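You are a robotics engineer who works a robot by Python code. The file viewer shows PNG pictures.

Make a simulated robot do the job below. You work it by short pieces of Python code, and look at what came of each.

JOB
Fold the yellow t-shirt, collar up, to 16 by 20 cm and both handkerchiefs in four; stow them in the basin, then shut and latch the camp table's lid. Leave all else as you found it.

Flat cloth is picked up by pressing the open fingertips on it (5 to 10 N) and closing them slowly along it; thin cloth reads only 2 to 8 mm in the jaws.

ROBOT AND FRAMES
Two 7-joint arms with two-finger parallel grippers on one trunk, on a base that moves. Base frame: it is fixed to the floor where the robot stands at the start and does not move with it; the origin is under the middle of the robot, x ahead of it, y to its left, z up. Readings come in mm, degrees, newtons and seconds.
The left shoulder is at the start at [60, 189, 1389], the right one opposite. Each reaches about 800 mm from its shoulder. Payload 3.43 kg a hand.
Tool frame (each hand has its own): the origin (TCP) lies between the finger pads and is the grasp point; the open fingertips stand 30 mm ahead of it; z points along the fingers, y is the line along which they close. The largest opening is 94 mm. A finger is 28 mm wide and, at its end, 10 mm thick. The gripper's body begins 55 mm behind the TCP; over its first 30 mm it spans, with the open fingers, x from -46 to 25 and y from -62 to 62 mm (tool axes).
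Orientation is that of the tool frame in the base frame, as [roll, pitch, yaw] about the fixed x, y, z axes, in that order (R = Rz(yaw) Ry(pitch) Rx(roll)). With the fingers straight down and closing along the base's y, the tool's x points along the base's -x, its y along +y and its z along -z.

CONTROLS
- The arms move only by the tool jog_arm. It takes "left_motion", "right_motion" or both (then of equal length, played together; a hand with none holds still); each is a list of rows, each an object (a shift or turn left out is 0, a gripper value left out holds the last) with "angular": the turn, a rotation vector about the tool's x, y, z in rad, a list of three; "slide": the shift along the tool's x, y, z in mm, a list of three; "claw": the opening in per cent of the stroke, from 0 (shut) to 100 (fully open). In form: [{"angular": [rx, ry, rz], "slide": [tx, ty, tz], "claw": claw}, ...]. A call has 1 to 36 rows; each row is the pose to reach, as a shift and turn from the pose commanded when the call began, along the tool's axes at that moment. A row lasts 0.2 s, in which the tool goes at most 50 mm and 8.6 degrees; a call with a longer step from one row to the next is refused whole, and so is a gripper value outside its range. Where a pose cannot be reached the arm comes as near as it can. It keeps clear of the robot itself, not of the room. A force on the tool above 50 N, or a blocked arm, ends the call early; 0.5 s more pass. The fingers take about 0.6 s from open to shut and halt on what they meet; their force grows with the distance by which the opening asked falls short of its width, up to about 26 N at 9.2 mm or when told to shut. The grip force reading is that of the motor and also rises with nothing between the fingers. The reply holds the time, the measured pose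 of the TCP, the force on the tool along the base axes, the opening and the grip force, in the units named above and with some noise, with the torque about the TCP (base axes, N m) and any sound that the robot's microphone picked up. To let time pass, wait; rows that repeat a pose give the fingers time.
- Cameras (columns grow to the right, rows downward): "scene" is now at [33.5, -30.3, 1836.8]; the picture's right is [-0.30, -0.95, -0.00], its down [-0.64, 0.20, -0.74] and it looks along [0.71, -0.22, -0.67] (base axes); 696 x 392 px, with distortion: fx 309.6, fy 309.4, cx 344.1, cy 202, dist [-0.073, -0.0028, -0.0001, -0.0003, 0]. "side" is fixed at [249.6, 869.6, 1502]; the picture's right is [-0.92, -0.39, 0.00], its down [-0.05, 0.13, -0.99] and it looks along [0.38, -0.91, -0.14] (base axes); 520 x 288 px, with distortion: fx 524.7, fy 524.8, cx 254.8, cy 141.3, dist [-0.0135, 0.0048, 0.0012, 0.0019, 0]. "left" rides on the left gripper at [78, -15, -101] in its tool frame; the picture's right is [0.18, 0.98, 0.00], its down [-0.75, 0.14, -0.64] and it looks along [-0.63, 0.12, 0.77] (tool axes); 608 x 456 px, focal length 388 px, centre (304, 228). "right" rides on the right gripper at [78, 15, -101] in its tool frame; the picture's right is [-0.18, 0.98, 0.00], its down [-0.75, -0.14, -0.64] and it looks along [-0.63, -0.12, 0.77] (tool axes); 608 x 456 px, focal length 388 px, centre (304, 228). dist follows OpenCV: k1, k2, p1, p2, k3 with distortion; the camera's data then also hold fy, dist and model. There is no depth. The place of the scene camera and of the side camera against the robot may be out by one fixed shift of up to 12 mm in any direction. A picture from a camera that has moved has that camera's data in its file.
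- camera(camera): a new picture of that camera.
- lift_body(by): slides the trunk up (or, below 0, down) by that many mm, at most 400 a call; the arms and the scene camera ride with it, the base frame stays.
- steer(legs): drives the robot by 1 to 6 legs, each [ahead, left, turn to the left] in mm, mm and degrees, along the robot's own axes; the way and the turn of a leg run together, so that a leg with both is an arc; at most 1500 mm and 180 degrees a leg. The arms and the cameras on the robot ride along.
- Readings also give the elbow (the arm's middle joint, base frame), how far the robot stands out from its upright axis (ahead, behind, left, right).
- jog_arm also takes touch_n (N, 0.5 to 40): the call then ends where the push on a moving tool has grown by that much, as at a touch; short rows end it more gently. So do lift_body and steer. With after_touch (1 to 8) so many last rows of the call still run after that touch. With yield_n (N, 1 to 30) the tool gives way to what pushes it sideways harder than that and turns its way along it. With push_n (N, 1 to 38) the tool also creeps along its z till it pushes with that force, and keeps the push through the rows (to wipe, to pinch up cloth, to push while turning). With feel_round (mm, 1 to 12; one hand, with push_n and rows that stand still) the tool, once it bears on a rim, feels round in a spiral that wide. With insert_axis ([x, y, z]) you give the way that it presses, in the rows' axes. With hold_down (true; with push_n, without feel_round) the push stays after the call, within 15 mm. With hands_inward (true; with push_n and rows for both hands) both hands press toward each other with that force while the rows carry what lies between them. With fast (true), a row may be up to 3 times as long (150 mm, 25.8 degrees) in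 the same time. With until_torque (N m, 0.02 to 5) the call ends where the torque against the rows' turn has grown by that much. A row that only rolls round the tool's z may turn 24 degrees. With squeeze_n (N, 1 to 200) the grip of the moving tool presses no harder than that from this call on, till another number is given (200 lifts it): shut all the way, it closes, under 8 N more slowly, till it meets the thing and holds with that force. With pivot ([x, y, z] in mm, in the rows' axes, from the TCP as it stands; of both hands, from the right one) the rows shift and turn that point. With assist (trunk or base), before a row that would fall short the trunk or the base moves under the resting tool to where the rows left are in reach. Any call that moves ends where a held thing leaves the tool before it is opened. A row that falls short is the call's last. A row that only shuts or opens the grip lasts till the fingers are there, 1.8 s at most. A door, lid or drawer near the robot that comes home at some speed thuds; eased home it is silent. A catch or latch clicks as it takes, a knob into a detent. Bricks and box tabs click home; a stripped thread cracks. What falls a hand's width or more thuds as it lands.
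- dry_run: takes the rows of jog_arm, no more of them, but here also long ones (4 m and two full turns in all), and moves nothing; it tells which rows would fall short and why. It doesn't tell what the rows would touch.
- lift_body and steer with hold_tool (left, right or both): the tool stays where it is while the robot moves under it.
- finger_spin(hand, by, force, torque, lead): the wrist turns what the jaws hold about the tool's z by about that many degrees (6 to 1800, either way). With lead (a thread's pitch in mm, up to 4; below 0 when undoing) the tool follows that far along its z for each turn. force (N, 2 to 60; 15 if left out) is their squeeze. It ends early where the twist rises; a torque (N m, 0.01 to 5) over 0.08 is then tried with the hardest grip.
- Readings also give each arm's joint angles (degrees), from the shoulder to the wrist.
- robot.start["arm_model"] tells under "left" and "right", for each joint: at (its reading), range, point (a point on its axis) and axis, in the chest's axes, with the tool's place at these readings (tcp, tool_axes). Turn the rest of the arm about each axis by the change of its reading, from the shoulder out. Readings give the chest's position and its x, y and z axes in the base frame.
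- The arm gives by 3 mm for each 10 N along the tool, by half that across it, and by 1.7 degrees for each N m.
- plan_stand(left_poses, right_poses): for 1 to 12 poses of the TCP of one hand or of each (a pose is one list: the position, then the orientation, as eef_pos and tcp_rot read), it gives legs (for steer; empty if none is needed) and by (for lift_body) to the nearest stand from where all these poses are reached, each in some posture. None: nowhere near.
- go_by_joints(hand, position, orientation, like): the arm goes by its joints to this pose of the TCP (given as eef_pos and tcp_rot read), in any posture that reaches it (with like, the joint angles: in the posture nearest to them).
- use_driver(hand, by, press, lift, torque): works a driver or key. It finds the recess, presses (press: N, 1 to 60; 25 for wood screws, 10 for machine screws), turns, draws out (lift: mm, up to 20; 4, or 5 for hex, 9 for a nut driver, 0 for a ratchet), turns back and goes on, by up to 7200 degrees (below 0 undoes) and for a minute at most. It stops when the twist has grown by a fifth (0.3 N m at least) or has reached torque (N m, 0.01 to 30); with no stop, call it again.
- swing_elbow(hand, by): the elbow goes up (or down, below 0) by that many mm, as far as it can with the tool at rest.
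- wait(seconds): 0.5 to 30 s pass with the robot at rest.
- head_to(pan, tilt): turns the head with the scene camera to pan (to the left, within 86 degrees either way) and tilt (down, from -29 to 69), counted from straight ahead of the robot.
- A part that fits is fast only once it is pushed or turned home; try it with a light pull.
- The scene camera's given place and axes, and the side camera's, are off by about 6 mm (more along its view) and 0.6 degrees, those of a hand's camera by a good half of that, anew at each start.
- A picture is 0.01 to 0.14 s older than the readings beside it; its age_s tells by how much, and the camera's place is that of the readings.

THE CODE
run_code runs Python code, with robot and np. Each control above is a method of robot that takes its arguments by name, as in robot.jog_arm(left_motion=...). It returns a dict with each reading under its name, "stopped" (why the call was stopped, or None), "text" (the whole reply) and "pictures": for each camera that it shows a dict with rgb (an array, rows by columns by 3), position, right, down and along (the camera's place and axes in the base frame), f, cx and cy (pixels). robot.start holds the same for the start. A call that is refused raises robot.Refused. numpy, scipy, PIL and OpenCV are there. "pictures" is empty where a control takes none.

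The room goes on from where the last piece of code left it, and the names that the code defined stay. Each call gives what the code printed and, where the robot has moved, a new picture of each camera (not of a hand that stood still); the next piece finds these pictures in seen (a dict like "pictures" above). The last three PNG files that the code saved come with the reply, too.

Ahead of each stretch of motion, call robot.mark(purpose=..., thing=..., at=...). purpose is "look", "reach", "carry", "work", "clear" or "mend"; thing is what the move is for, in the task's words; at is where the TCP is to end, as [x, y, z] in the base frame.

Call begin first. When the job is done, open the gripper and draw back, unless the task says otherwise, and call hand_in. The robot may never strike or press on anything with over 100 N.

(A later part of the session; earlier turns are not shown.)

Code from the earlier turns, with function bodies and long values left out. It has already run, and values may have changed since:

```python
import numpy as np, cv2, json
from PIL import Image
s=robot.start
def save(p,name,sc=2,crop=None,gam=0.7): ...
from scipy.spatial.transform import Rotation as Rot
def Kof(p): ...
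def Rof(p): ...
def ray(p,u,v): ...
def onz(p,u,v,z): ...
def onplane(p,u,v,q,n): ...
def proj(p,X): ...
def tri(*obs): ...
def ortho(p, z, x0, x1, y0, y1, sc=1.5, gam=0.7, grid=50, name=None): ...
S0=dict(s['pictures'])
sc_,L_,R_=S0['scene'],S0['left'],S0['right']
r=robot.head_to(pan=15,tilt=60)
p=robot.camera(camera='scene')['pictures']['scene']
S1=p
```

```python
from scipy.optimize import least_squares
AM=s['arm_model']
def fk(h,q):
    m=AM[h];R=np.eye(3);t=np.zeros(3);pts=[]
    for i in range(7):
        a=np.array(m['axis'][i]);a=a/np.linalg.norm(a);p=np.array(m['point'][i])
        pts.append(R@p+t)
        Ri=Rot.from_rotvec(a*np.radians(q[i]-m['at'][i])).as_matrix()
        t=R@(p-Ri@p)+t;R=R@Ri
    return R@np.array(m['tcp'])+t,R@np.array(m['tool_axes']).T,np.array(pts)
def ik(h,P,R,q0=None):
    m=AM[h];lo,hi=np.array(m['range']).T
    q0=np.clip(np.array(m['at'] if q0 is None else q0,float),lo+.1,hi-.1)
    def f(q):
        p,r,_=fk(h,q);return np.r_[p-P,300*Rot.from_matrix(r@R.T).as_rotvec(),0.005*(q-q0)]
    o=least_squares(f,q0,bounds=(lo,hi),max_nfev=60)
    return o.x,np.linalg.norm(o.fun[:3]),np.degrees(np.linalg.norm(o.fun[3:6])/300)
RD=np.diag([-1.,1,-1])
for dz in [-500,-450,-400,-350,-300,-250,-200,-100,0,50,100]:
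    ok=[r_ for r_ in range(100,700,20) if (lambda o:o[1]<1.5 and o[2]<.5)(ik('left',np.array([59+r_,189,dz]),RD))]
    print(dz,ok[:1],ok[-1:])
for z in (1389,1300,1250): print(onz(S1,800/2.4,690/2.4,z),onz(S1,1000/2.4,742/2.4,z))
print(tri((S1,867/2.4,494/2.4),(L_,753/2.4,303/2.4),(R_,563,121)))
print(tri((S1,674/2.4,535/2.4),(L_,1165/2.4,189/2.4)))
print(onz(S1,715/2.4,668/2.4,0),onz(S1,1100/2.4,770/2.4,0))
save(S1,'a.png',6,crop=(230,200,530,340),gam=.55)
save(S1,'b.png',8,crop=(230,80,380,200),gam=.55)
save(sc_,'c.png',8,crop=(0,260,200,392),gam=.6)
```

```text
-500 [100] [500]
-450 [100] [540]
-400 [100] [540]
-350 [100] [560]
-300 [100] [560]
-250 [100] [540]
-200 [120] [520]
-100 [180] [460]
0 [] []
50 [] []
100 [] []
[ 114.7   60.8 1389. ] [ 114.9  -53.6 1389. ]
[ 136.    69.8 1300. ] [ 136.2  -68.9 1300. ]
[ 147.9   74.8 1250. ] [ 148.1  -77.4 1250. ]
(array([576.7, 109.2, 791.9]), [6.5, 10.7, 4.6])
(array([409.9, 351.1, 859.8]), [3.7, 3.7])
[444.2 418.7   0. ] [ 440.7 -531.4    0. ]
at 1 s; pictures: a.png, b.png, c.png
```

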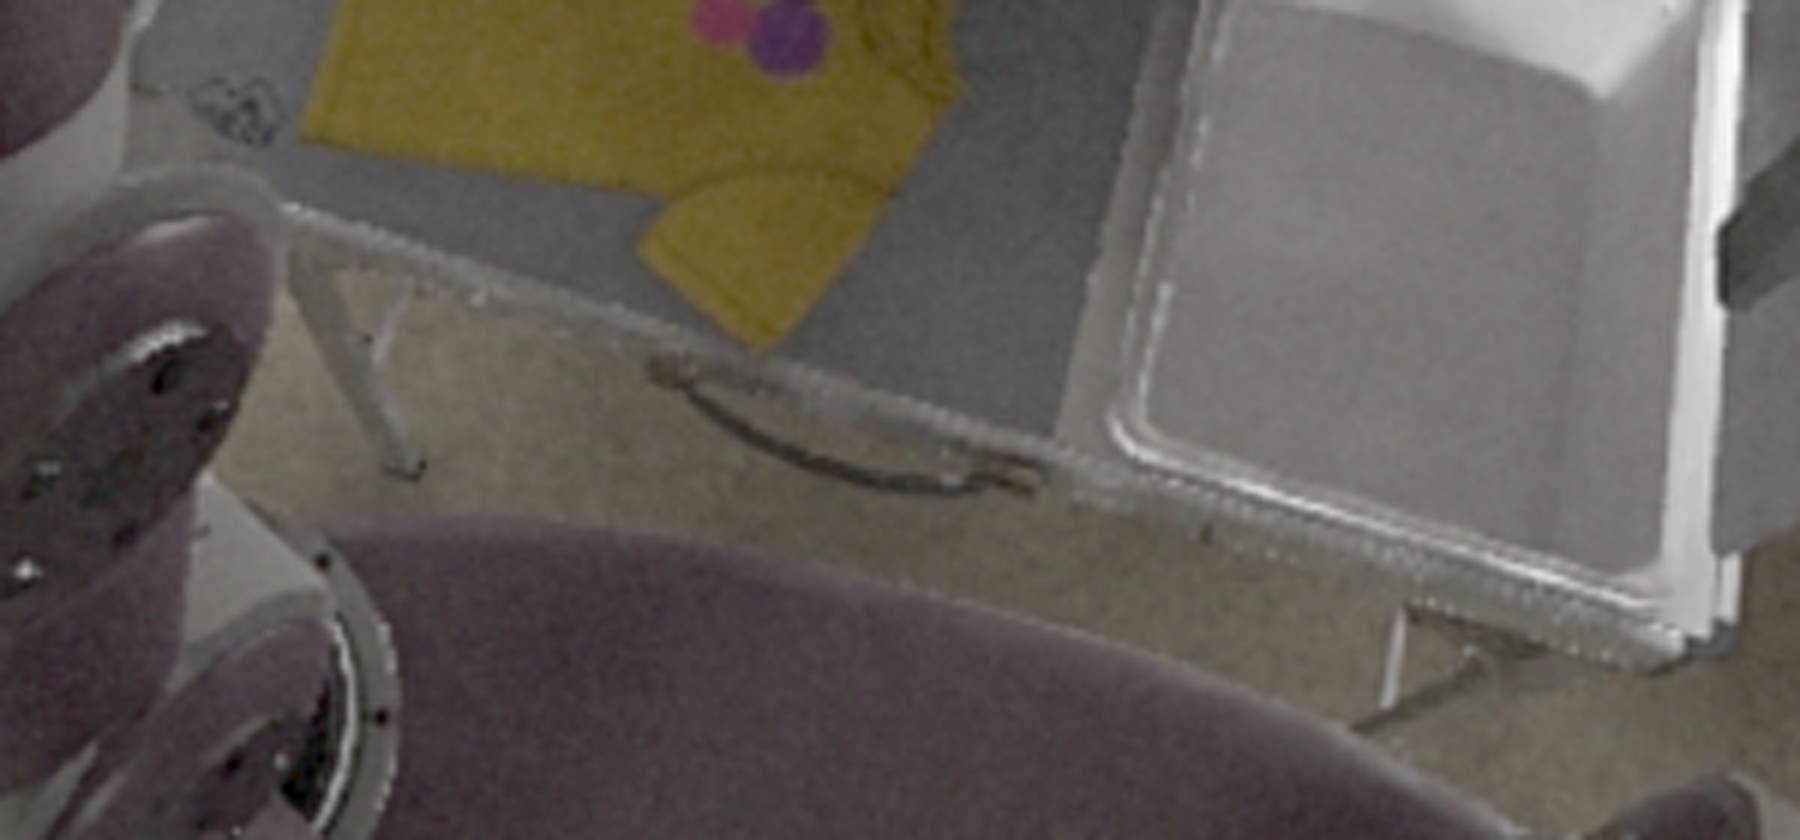

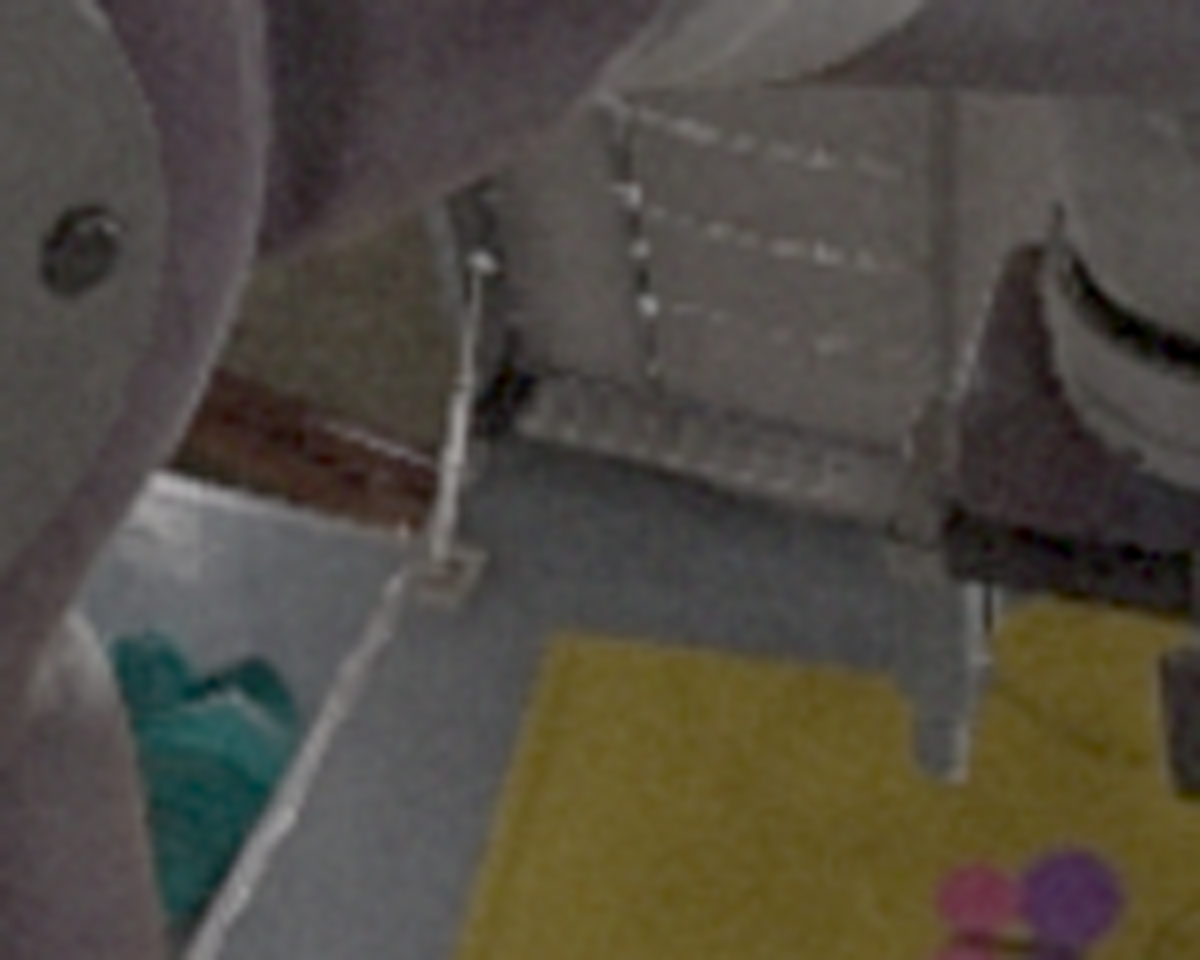

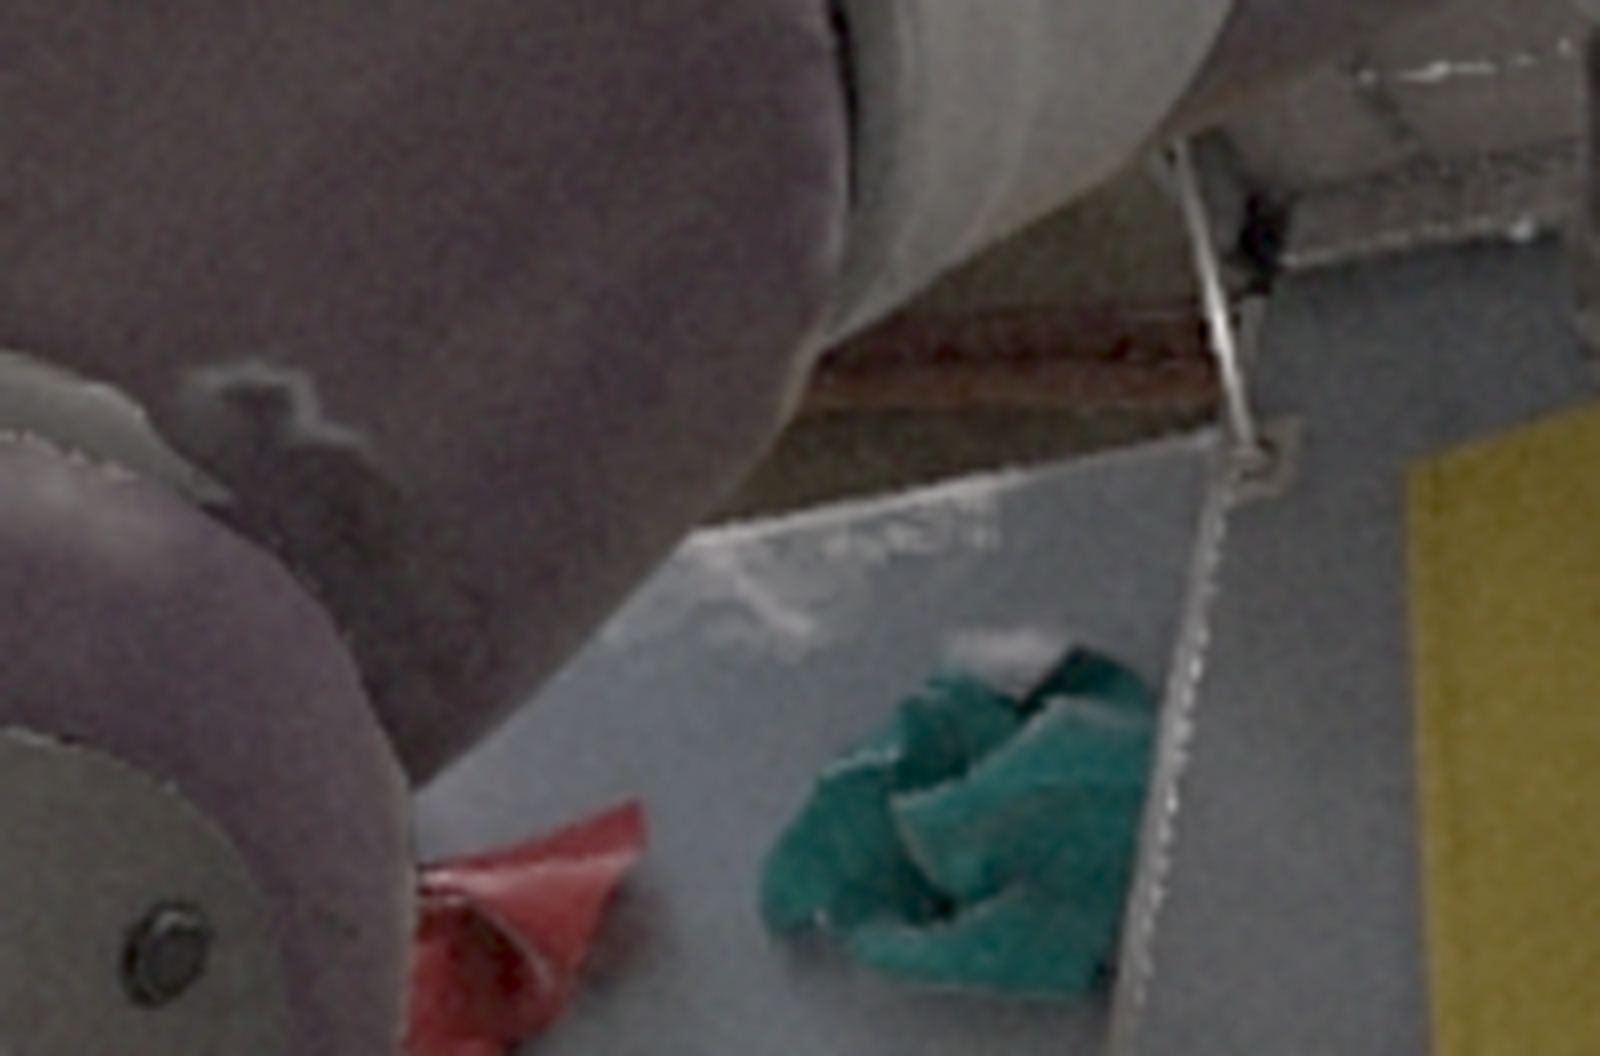

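```python
from scipy.interpolate import PchipInterpolator
ST={'r':r}
def Rz(a): return Rot.from_euler('z',a,degrees=True).as_matrix()
def Ry(a): return Rot.from_euler('y',a,degrees=True).as_matrix()
def Rx(a): return Rot.from_euler('x',a,degrees=True).as_matrix()
def T(yaw=0,fwd=0,left=0):
    # fingers down, turned by yaw; then leaned so that they point forward (+x) / left (+y)
    return Rx(left)@Ry(-fwd)@Rz(yaw)@RD
def pose(h):
    r=ST['r'];return np.array(r[h+'_eef_pos'],float),Rot.from_euler('xyz',r[h+'_tcp_rot'],degrees=True).as_matrix()
def rep(r,hs=('left','right')):
    ST['r']=r
    print('t',r['time_s'],'stopped',r['stopped'],'base',r['robot x, y, heading'],'chestz',r['chest position'][2])
    for h in hs: print(' ',h,r[h+'_eef_pos'],r[h+'_tcp_rot'],'F',r[h+'_wrist_force'],'gap',r[h+'_finger_gap'],r[h+'_finger_force'],'q',r[h+'_joint angles'])
    known=('time_s','left_','right_','trunk travel','robot x','stands out','chest ','head pan')
    for l in r['text'].split('\n'):
        if not l.startswith(known): print('  >>',l)
    return r
def cam(n): return robot.camera(camera=n)['pictures'][n]
robot.mark(purpose="reach",thing="yellow t-shirt",at=[502,375,820])
rep(robot.steer(legs=[[90,208,0]]))
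rep(robot.lift_body(by=-150))
print(ST['r']['stands out'])
S2={n:cam(n) for n in('scene','left','right')}
ortho(S2['left'],790,250,900,-100,1100,1.3,name='a.png')
ortho(S2['right'],790,250,900,-500,500,1.3,name='b.png')
```

```text
t 3.6 stopped None base [90.3, 208.7, -0.1] chestz 1388.7
  left [434.0, 264.1, 1368.2] [-179.8, -0.6, 180.0] F [0.3, 0.1, 0.1] gap 93.9 0.2 q [-25.1, 13.2, -12.7, 124.8, 0.5, 55.1, 24.8]
  right [397.3, -73.2, 1309.0] [-179.9, -0.6, 179.7] F [-0.1, 0.0, -0.2] gap 93.9 0.0 q [20.6, -2.0, 13.6, 127.6, -0.4, 41.2, -20.1]
t 6.0 stopped None base [90.2, 208.6, -0.1] chestz 1239.1
  left [432.3, 262.5, 1219.1] [-179.8, -0.6, 180.0] F [0.0, -0.2, 0.0] gap 93.9 0.0 q [-25.1, 13.1, -12.6, 124.8, 0.5, 55.1, 24.8]
  right [395.9, -75.1, 1159.6] [-179.9, -0.5, 179.7] F [-0.1, -0.6, 0.0] gap 93.9 0.1 q [20.7, -2.4, 14.2, 127.2, -0.4, 41.5, -20.1]
[400.0, 250.0, 280.0, 340.0]
at 6 s; pictures: scene, right, left, side, a.png, b.png
```

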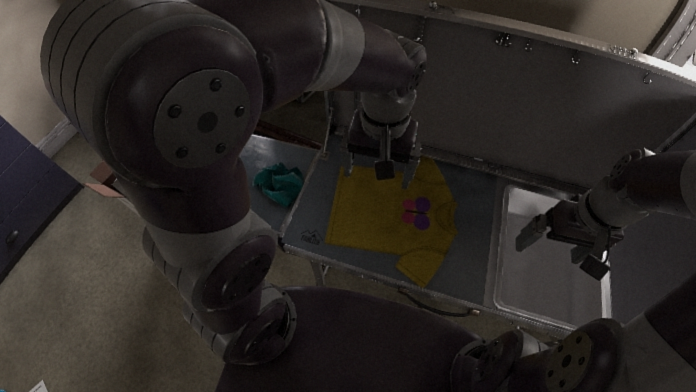

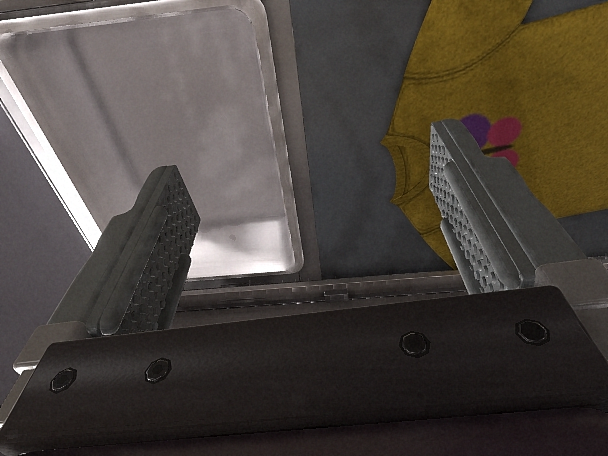

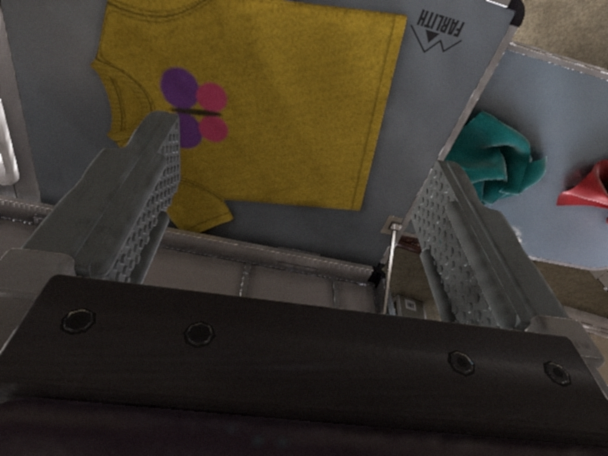

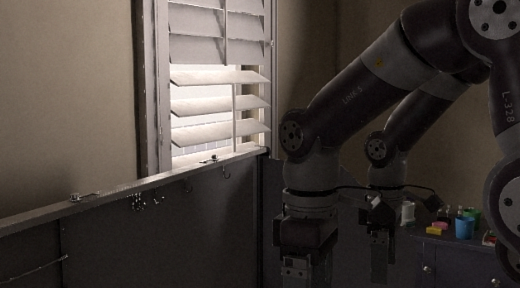

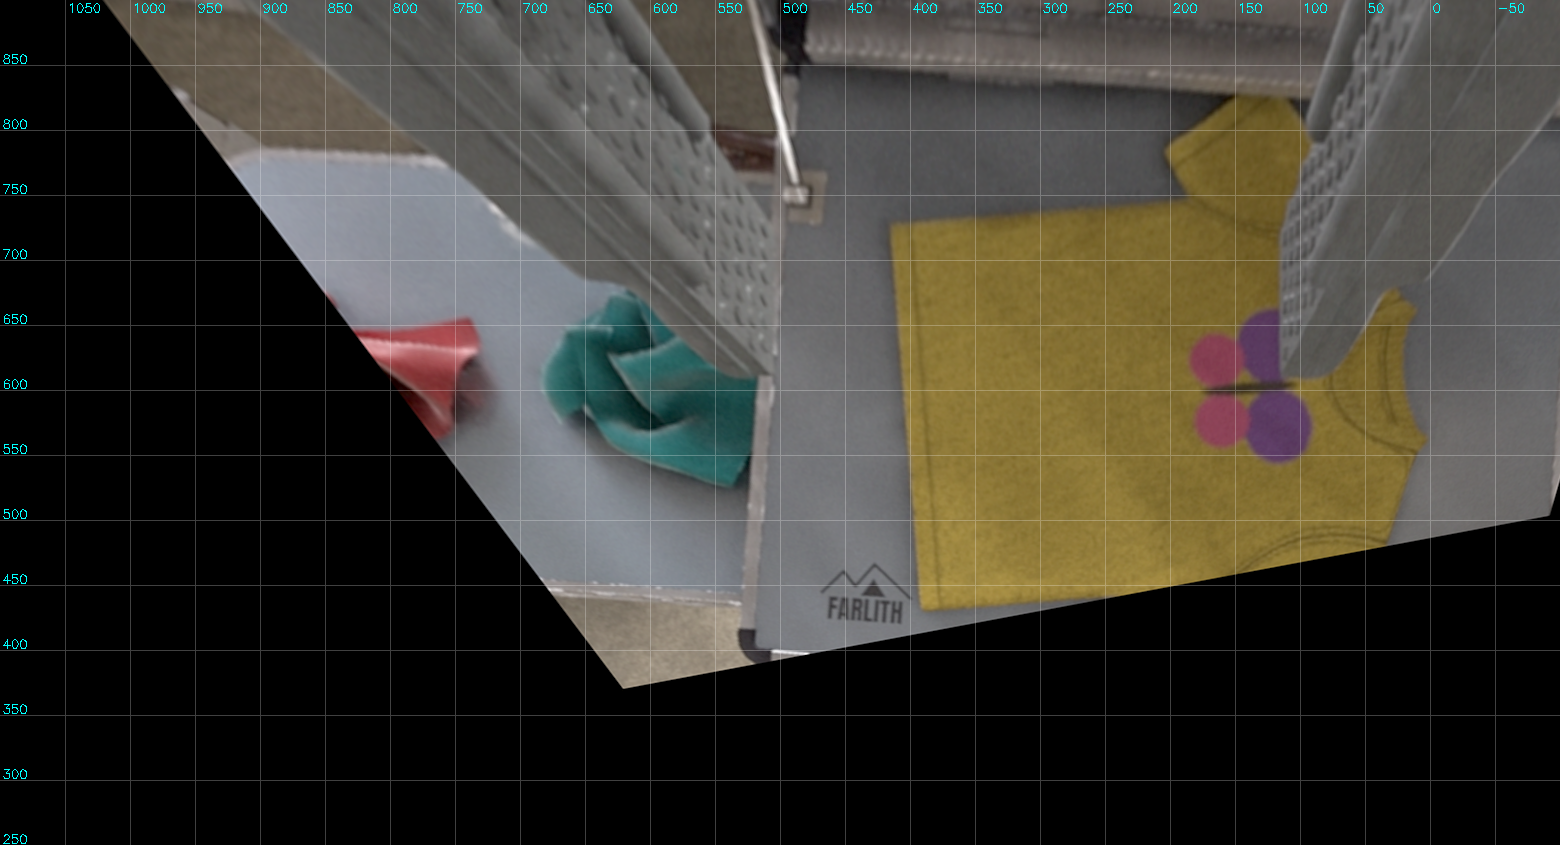

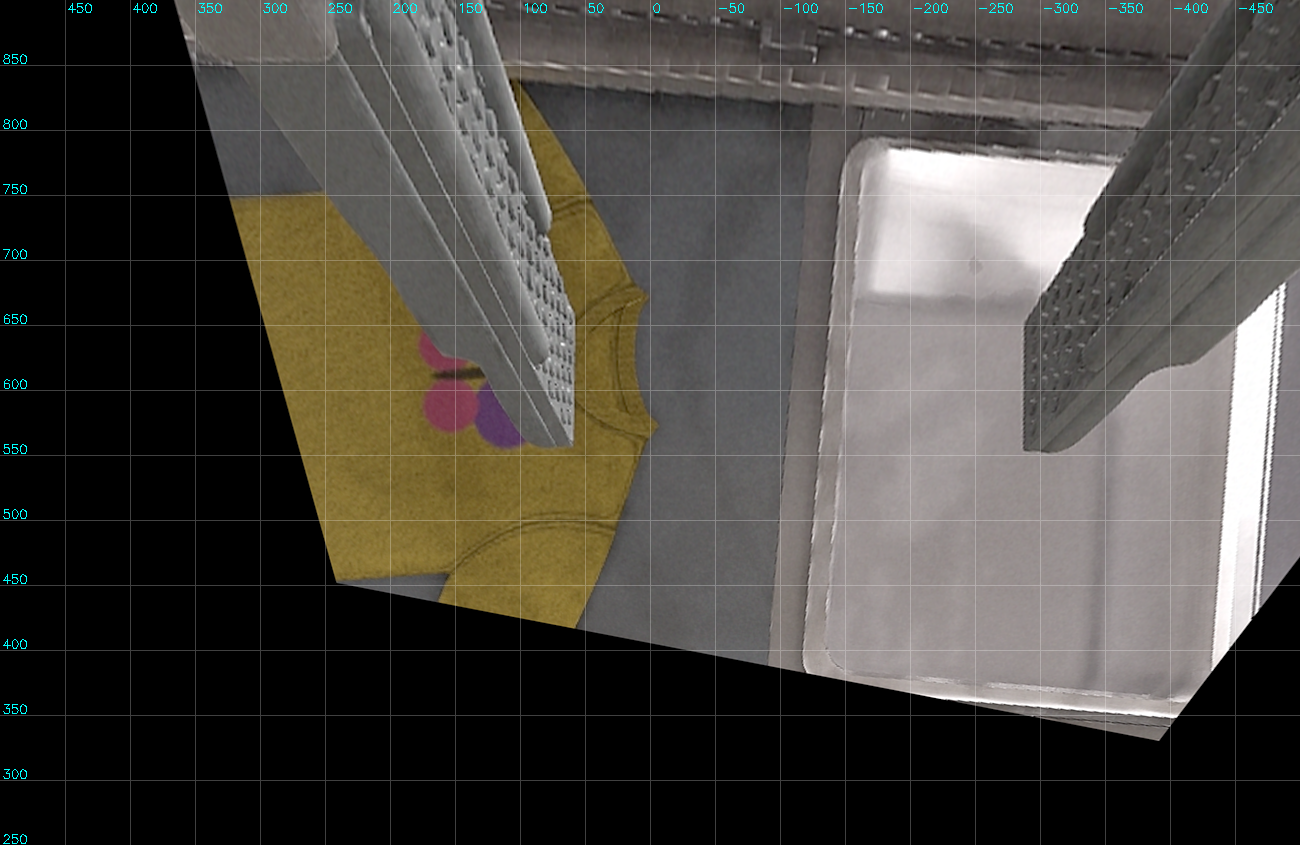

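```python
def claw(mm): return float(np.clip(mm/94*100,0,100))
def interp(h,wps,ease=True,start=None):
    # wps: list of (row index, P, R or None, opening mm or None); smooth path from the present pose
    P0,R0=start if start is not None else pose(h)
    ts=[0];Ps=[P0];Rs=[R0];G=[]
    for k,P,R,g in wps:
        ts.append(k);Ps.append(Ps[-1] if P is None else np.array(P,float));Rs.append(Rs[-1] if R is None else R);G.append(g)
    n=ts[-1];ts=np.array(ts,float)
    rv=np.array([Rot.from_matrix(R0.T@R).as_rotvec() for R in Rs])
    for i in range(1,len(rv)):
        a=np.linalg.norm(rv[i])
        if a>1e-6:
            alt=rv[i]*(1-2*np.pi/a)
            if np.linalg.norm(alt-rv[i-1])<np.linalg.norm(rv[i]-rv[i-1]): rv[i]=alt
    Y=np.c_[np.array(Ps),rv]
    k=np.arange(1,n+1)
    if ease: Z=PchipInterpolator(np.r_[-1,ts,n+1],np.vstack([Y[0],Y,Y[-1]]))(k)
    else: Z=np.stack([np.interp(k,ts,Y[:,j]) for j in range(6)],1)
    out=[]
    g0=ST['r'][h+'_finger_gap'];gt=[0];gv=[g0]
    for t,g in zip(ts[1:],G):
        if g is not None: gt.append(t);gv.append(g)
    for i in range(n):
        g=None
        if len(gt)>1: g=float(np.interp(k[i],gt,gv))
        out.append((Z[i,:3],R0@Rot.from_rotvec(Z[i,3:]).as_matrix(),g))
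    return out
def rows(h,poses,start=None):
    P0,R0=start if start is not None else pose(h);out=[]
    for P,R,g in poses:
        d={'slide':[round(float(v),2) for v in R0.T@(P-P0)],'angular':[round(float(v),4) for v in Rot.from_matrix(R0.T@R).as_rotvec()]}
        if g is not None: d['claw']=round(claw(g),1)
        out.append(d)
    return out
def steps(h,poses):
    P,R=pose(h);a=b=0
    for p,r_,g in poses:
        a=max(a,np.linalg.norm(p-P));b=max(b,np.degrees(Rot.from_matrix(R.T@r_).magnitude()));P,R=p,r_
    return round(a,1),round(b,1)
def go(left=None,right=None,dry=False,ease=True,**kw):
    a={}
    for h,w in(('left',left),('right',right)):
        if w is not None:
            ps=interp(h,w,ease);a[h+'_motion']=rows(h,ps)
            if dry: print(h,'max step',steps(h,ps))
    if dry:
        print(robot.dry_run(**a)['text']);return
    return rep(robot.jog_arm(**a,**kw),[h for h,w in(('left',left),('right',right)) if w is not None])
ZT=790
RL1=T(-90+4.6);RR1=T(90+4.6)
wl=[(16,[503,375,ZT+30+90],RL1,40)];wr=[(16,[538,37,ZT+30+90],RR1,40)]
go(wl,wr,dry=True)
```

```text
left max step (np.float64(31.4), np.float64(8.0))
right max step (np.float64(28.8), np.float64(8.9))
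every row is in reach
at 6 s; pictures: scene, side
```

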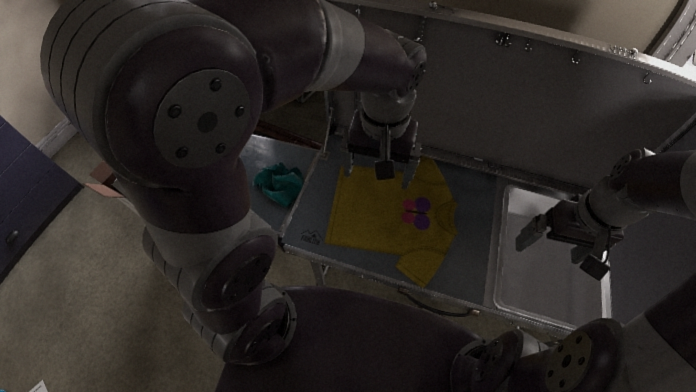

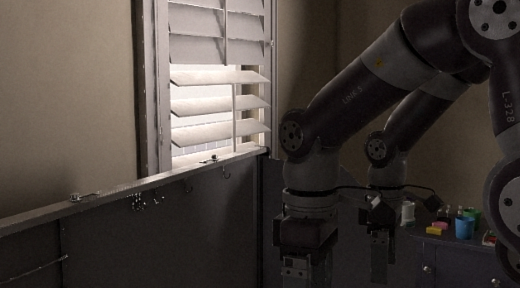

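```python
robot.mark(purpose="reach",thing="yellow t-shirt, near fold line at hem and shoulder",at=[503,375,ZT+30])
wl=[(18,[503,375,ZT+30+60],RL1,40)];wr=[(18,[538,37,ZT+30+60],RR1,40)]
r=go(wl,wr)
S3={n:cam(n) for n in('scene','left','right')}
ortho(S3['left'],790,350,850,-50,550,1.8,name='a.png')
ortho(S3['right'],790,350,850,-100,500,1.8,name='b.png')
```

```text
t 10.8 stopped None base [90.2, 208.6, -0.1] chestz 1239.0
  left [503.6, 375.0, 880.3] [-179.9, -0.1, 94.8] F [0.2, 0.0, 0.1] gap 40.0 0.1 q [-3.5, 58.2, 8.8, 108.1, -1.3, 4.9, -80.4]
  right [537.3, 38.1, 879.7] [-179.9, 0.1, -85.5] F [-0.1, 0.0, -0.1] gap 40.0 0.1 q [-2.9, 50.8, 26.6, 88.6, 0.3, 13.8, -92.0]
  >> left joints allow a turn about the tool's z of: [90.0, -260.0]
  >> right joints allow a turn about the tool's z of: [260.0, -80.0]
at 11 s; pictures: scene, right, left, side, a.png, b.png
```

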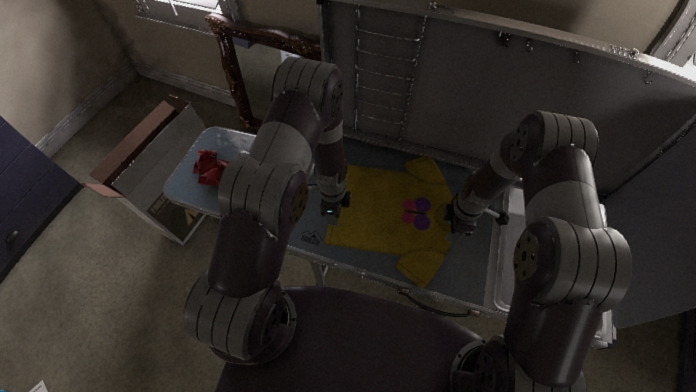

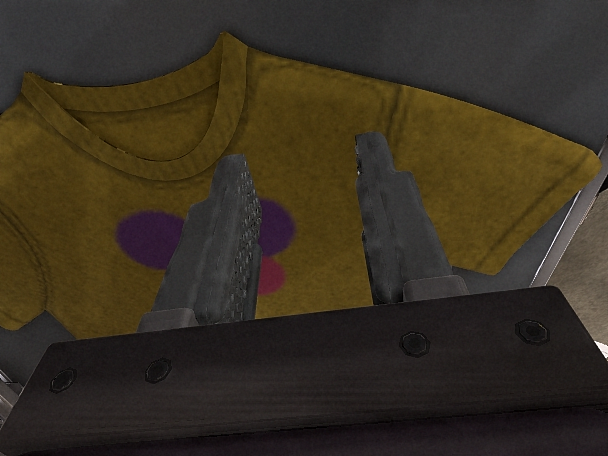

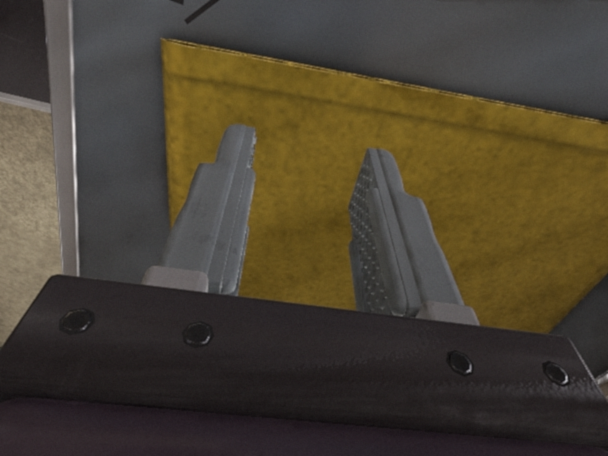

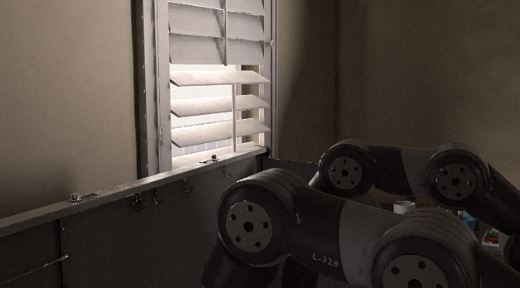

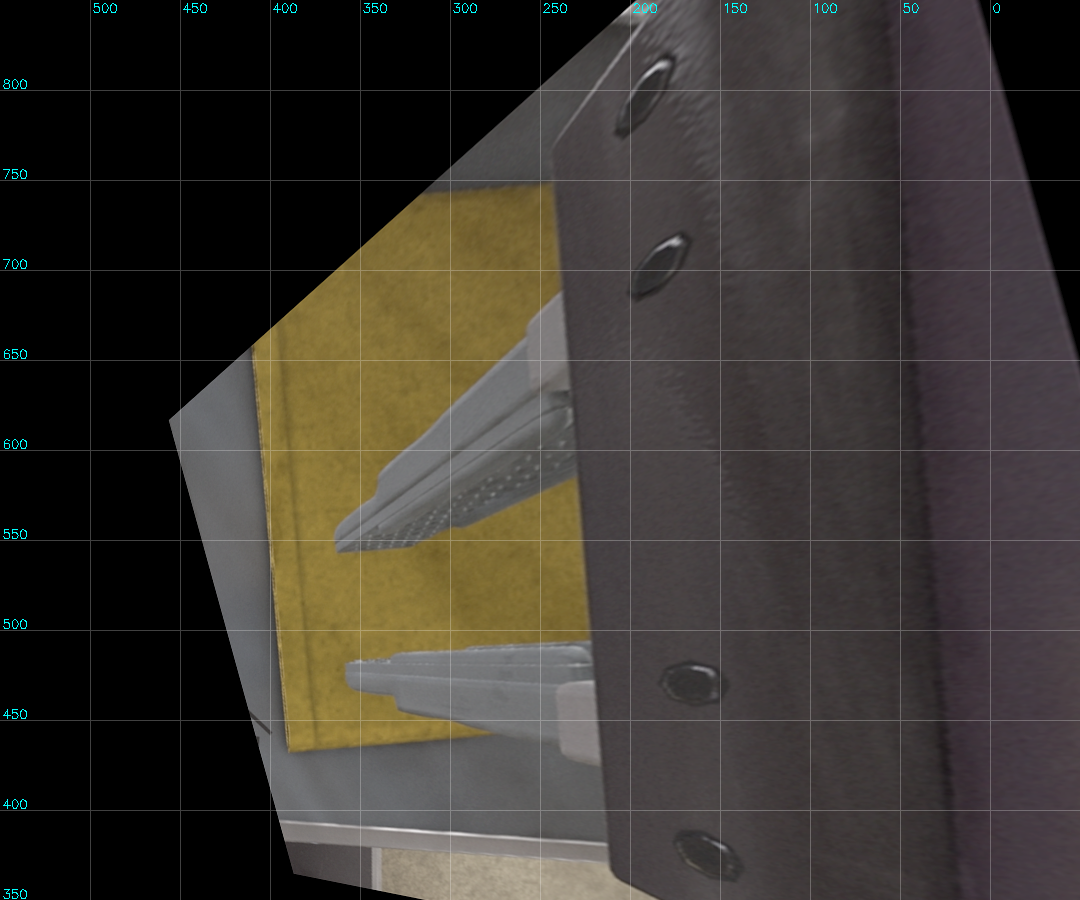

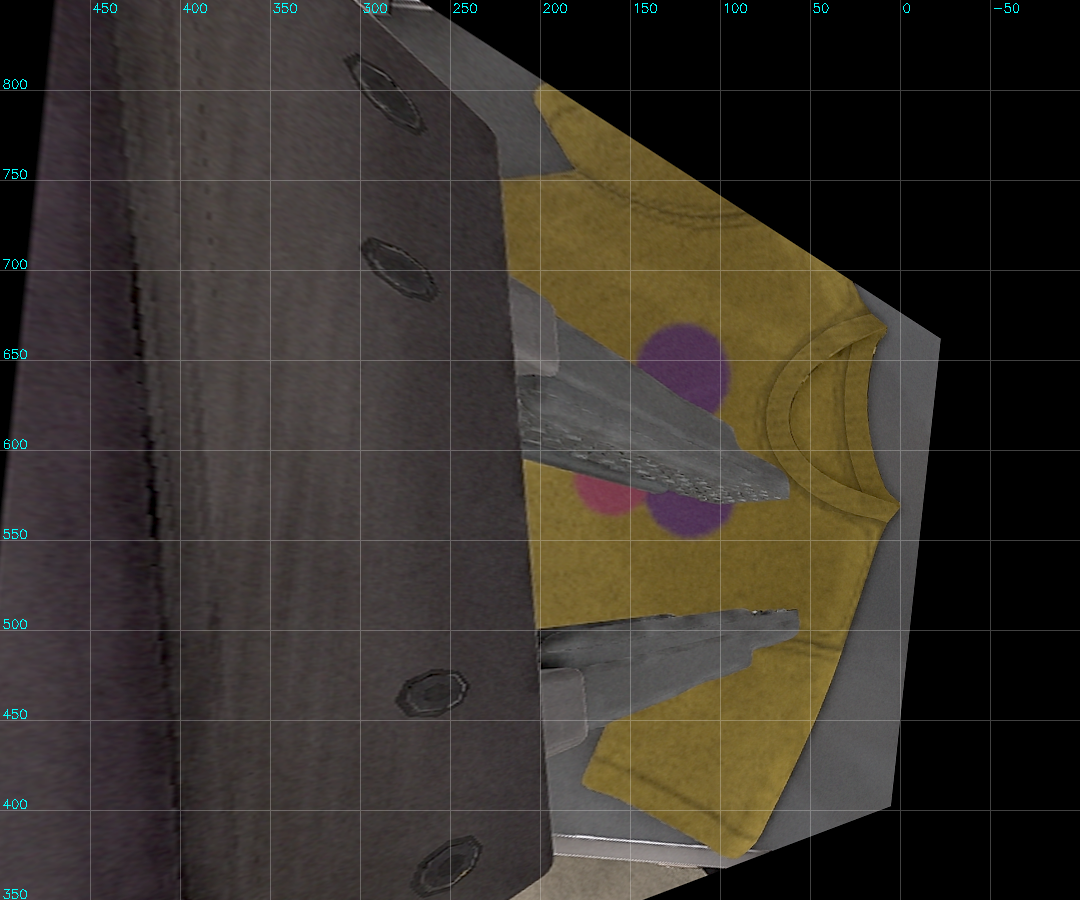

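```python
r=go([(4,[505.5,374,ZT+30+8],RL1,None)],[(4,[537,40,ZT+30+8],RR1,None)])
still=lambda n,g=None:[({'slide':[0,0,0]} if g is None else {'slide':[0,0,0],'claw':claw(g)}) for _ in range(n)]
r=rep(robot.jog_arm(left_motion=still(6),right_motion=still(6),push_n=7))
```

```text
t 12.1 stopped None base [90.2, 208.6, -0.1] chestz 1239.0
  left [505.6, 374.4, 827.6] [179.9, 0.1, 94.3] F [0.2, 0.0, 0.3] gap 40.0 0.0 q [-3.5, 67.1, 10.0, 101.0, 1.6, 1.7, -83.7]
  right [537.2, 39.5, 827.7] [-179.9, 0.1, -85.5] F [0.1, -0.4, -0.2] gap 40.0 0.0 q [-3.1, 59.9, 27.1, 81.7, 0.4, 11.1, -91.9]
  >> left joints allow a turn about the tool's z of: [110.0, -280.0]
  >> right joints allow a turn about the tool's z of: [260.0, -80.0]
t 13.5 stopped None base [90.2, 208.6, -0.1] chestz 1239.3
  left [505.4, 374.2, 822.5] [179.9, 0.1, 94.3] F [0.6, 1.0, 6.3] gap 40.0 0.0 q [-3.5, 68.1, 10.0, 100.0, 0.8, 1.7, -82.9]
  right [537.1, 39.8, 817.1] [-179.9, 0.1, -85.5] F [-0.8, -1.6, 8.7] gap 40.0 0.0 q [-3.1, 62.1, 27.0, 79.9, 0.5, 10.9, -91.9]
  >> left joints allow a turn about the tool's z of: [130.0, -340.0]
  >> right joints allow a turn about the tool's z of: [260.0, -80.0]
at 14 s; pictures: scene, right, left, side
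```

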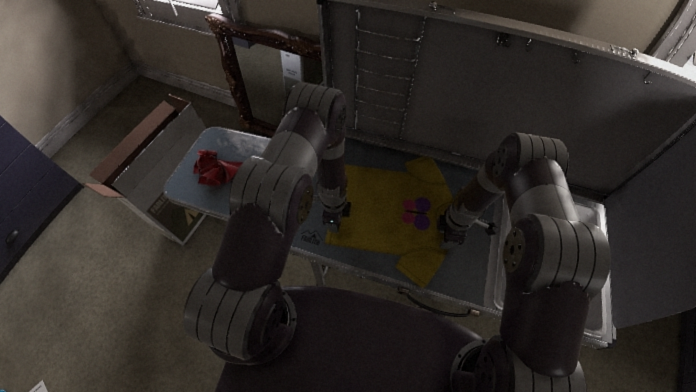

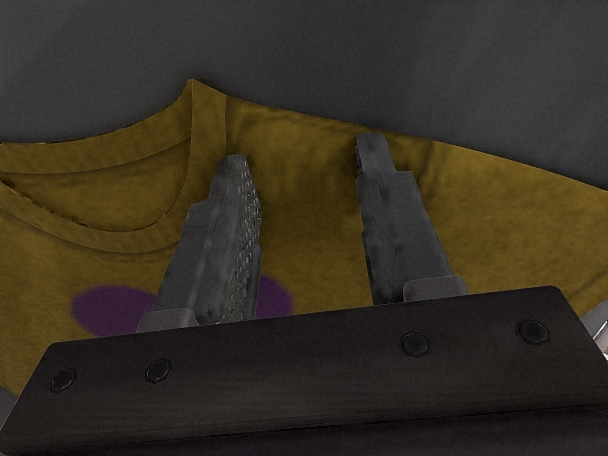

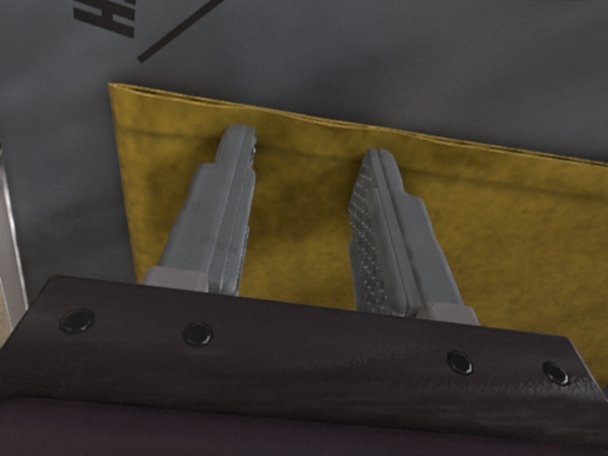

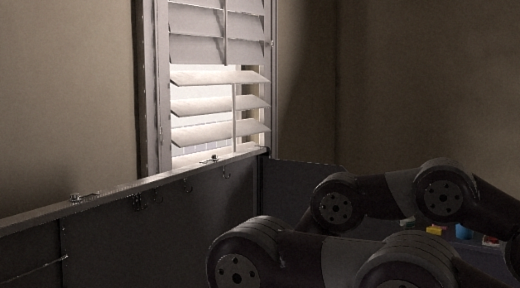

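```python
def closing(g0,n=8,pre=0,post=2):
    return still(pre)+[{'slide':[0,0,0],'claw':claw(g)} for g in np.linspace(g0,0,n+1)[1:]]+still(post,0)
r=rep(robot.jog_arm(left_motion=closing(40),right_motion=closing(40),push_n=7))
```

```text
t 31.3 stopped None base [90.2, 208.6, -0.1] chestz 1239.2
  left [505.0, 374.1, 822.4] [179.8, 0.0, 94.2] F [-0.2, 0.9, 7.9] gap 4.7 17.6 q [-3.6, 67.8, 10.6, 99.7, -1.1, 1.7, -81.1]
  right [538.1, 39.7, 817.3] [179.7, 0.0, -85.2] F [-0.3, 0.6, 7.1] gap 6.5 2.6 q [-3.1, 62.3, 26.8, 79.5, 0.1, 11.7, -91.8]
  >> left joints allow a turn about the tool's z of: [130.0, -340.0]
  >> right joints allow a turn about the tool's z of: [260.0, -80.0]
at 31 s; pictures: scene, right, left, side
```

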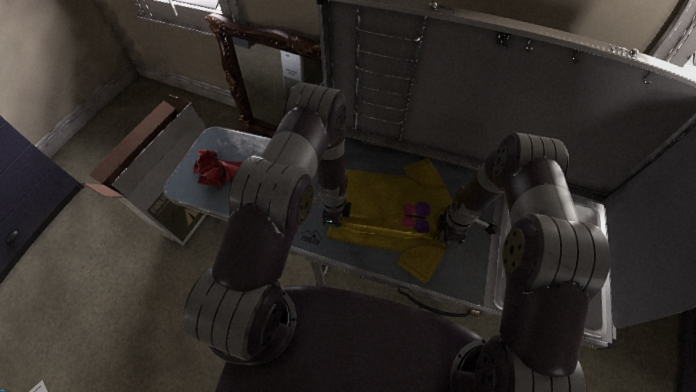

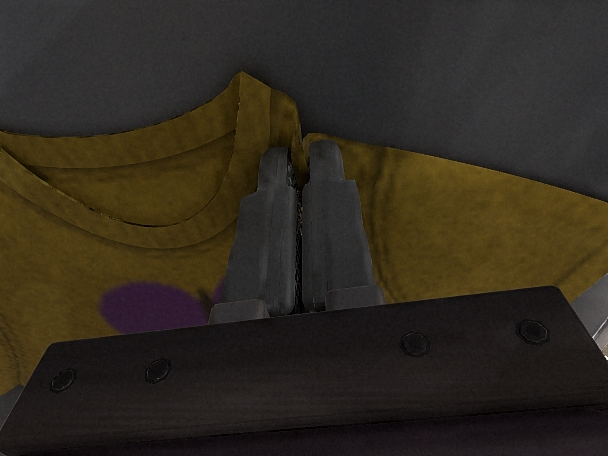

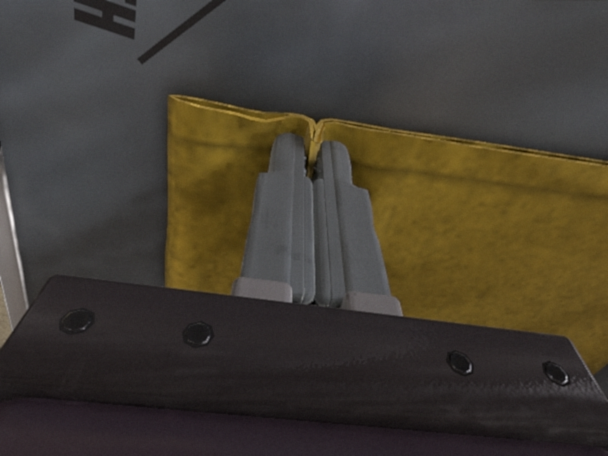

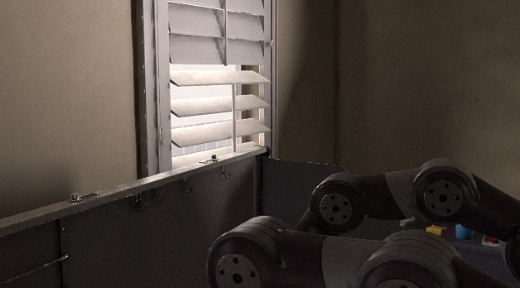

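```python
robot.mark(purpose="work",thing="yellow t-shirt: first side fold, laid face down",at=[660,360,828])
ZL,ZR=822.5,817.2
def two(seq):
    # seq: (row, x, y_left, height, yaw, fwd)
    wl=[];wr=[]
    for k,x,y,hh,yaw,fw in seq:
        c=np.array([x,y,0.]);d=Rz(yaw)@np.array([6,-336.3,0])
        wl.append((k,c+[0,0,ZL+hh],T(-90+yaw,fw),None));wr.append((k,c+d+[0,0,ZR+hh],T(90+yaw,fw),None))
    return wl,wr
wl,wr=two([(5,505,374,50,4.6,0),(14,460,368,240,2,0),(22,352,360,318,0,0)])
wl=[(k,P,R,0) for k,P,R,g in wl];wr=[(k,P,R,0) for k,P,R,g in wr]
go(wl,wr,dry=True)
w2=two([(8,440,360,200,0,0),(16,550,360,90,0,-5),(22,640,360,22,0,-12),(26,668,360,6,0,-15)])
for h,w in zip(('left','right'),w2):
    for k,P,R,g in w: print(h,ik(h,P-np.array(ST['r']['chest position']),R,ST['r'][h+'_joint angles']))
```

```text
left max step (np.float64(25.7), np.float64(0.4))
right max step (np.float64(26.2), np.float64(0.4))
every row is in reach
left (array([ -7.4,  30. ,   6.2, 131.7,  -0.1,  12.1, -82.5]), np.float64(0.0003211250553394437), np.float64(1.9577243952838344e-05))
left (array([ -5.1,  60. ,   3.3,  97.1,   1. ,  24.7, -85.8]), np.float64(0.000133778717203083), np.float64(3.798809645553333e-05))
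left (array([ -4. ,  93.8, -12.3,  55.3,   1. ,  55. , -86.6]), np.float64(0.9593783884831717), np.float64(0.22113568319672544))
left (array([ -3.8,  97. , -12.4,  50.7,   1.1,  55. , -86.9]), np.float64(21.26371013153509), np.float64(4.674435006869643))
right (array([ -0.8,  20.2,  25.6, 119.5,   0.1,  14.8, -89.3]), np.float64(0.0003871310108620362), np.float64(3.8067021453346986e-05))
right (array([ -0.5,  52.1,  21.9,  83.5,   0.2,  27.5, -89.6]), np.float64(8.44358214866303e-05), np.float64(1.7267950674401545e-05))
right (array([ -0.4,  95. , -12.3,  53.6,   0.1,  55. , -89.7]), np.float64(3.1745273650636943), np.float64(0.7199167587745827))
right (array([ -0.4,  98.1, -12.3,  49.1,   0.2,  55. , -89.7]), np.float64(23.984878338944526), np.float64(5.174526494941253))
at 31 s; pictures: scene, side
```

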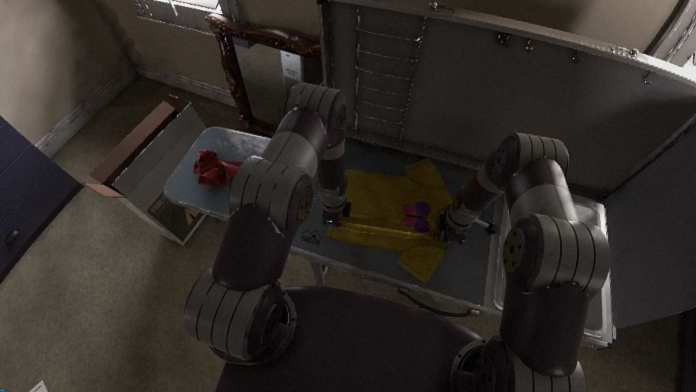

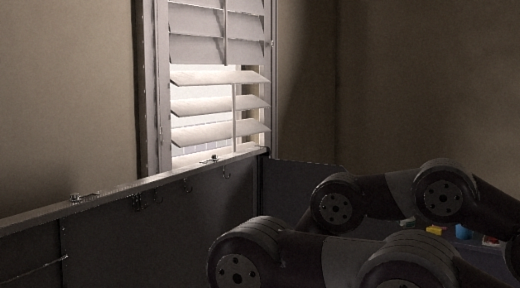

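```python
r=go(wl,wr)
p=cam('scene');save(p,'a.png',4,crop=(220,100,560,340),gam=.6)
```

```text
t 36.3 stopped None base [90.2, 208.6, -0.1] chestz 1235.6
  left [351.6, 360.9, 1138.9] [-179.9, 0.1, 90.5] F [0.2, -0.5, -0.3] gap 4.0 25.7 q [-10.0, -2.1, 2.1, 147.3, 0.2, 32.8, -79.7]
  right [355.0, 24.3, 1132.5] [-179.9, 0.1, -89.8] F [0.2, 0.3, -0.7] gap 3.4 17.7 q [-1.5, -8.8, 15.3, 140.7, 0.2, 32.6, -88.9]
  >> left joints allow a turn about the tool's z of: [90.0, -250.0]
  >> right joints allow a turn about the tool's z of: [260.0, -80.0]
at 36 s; pictures: scene, right, left, side, a.png
```

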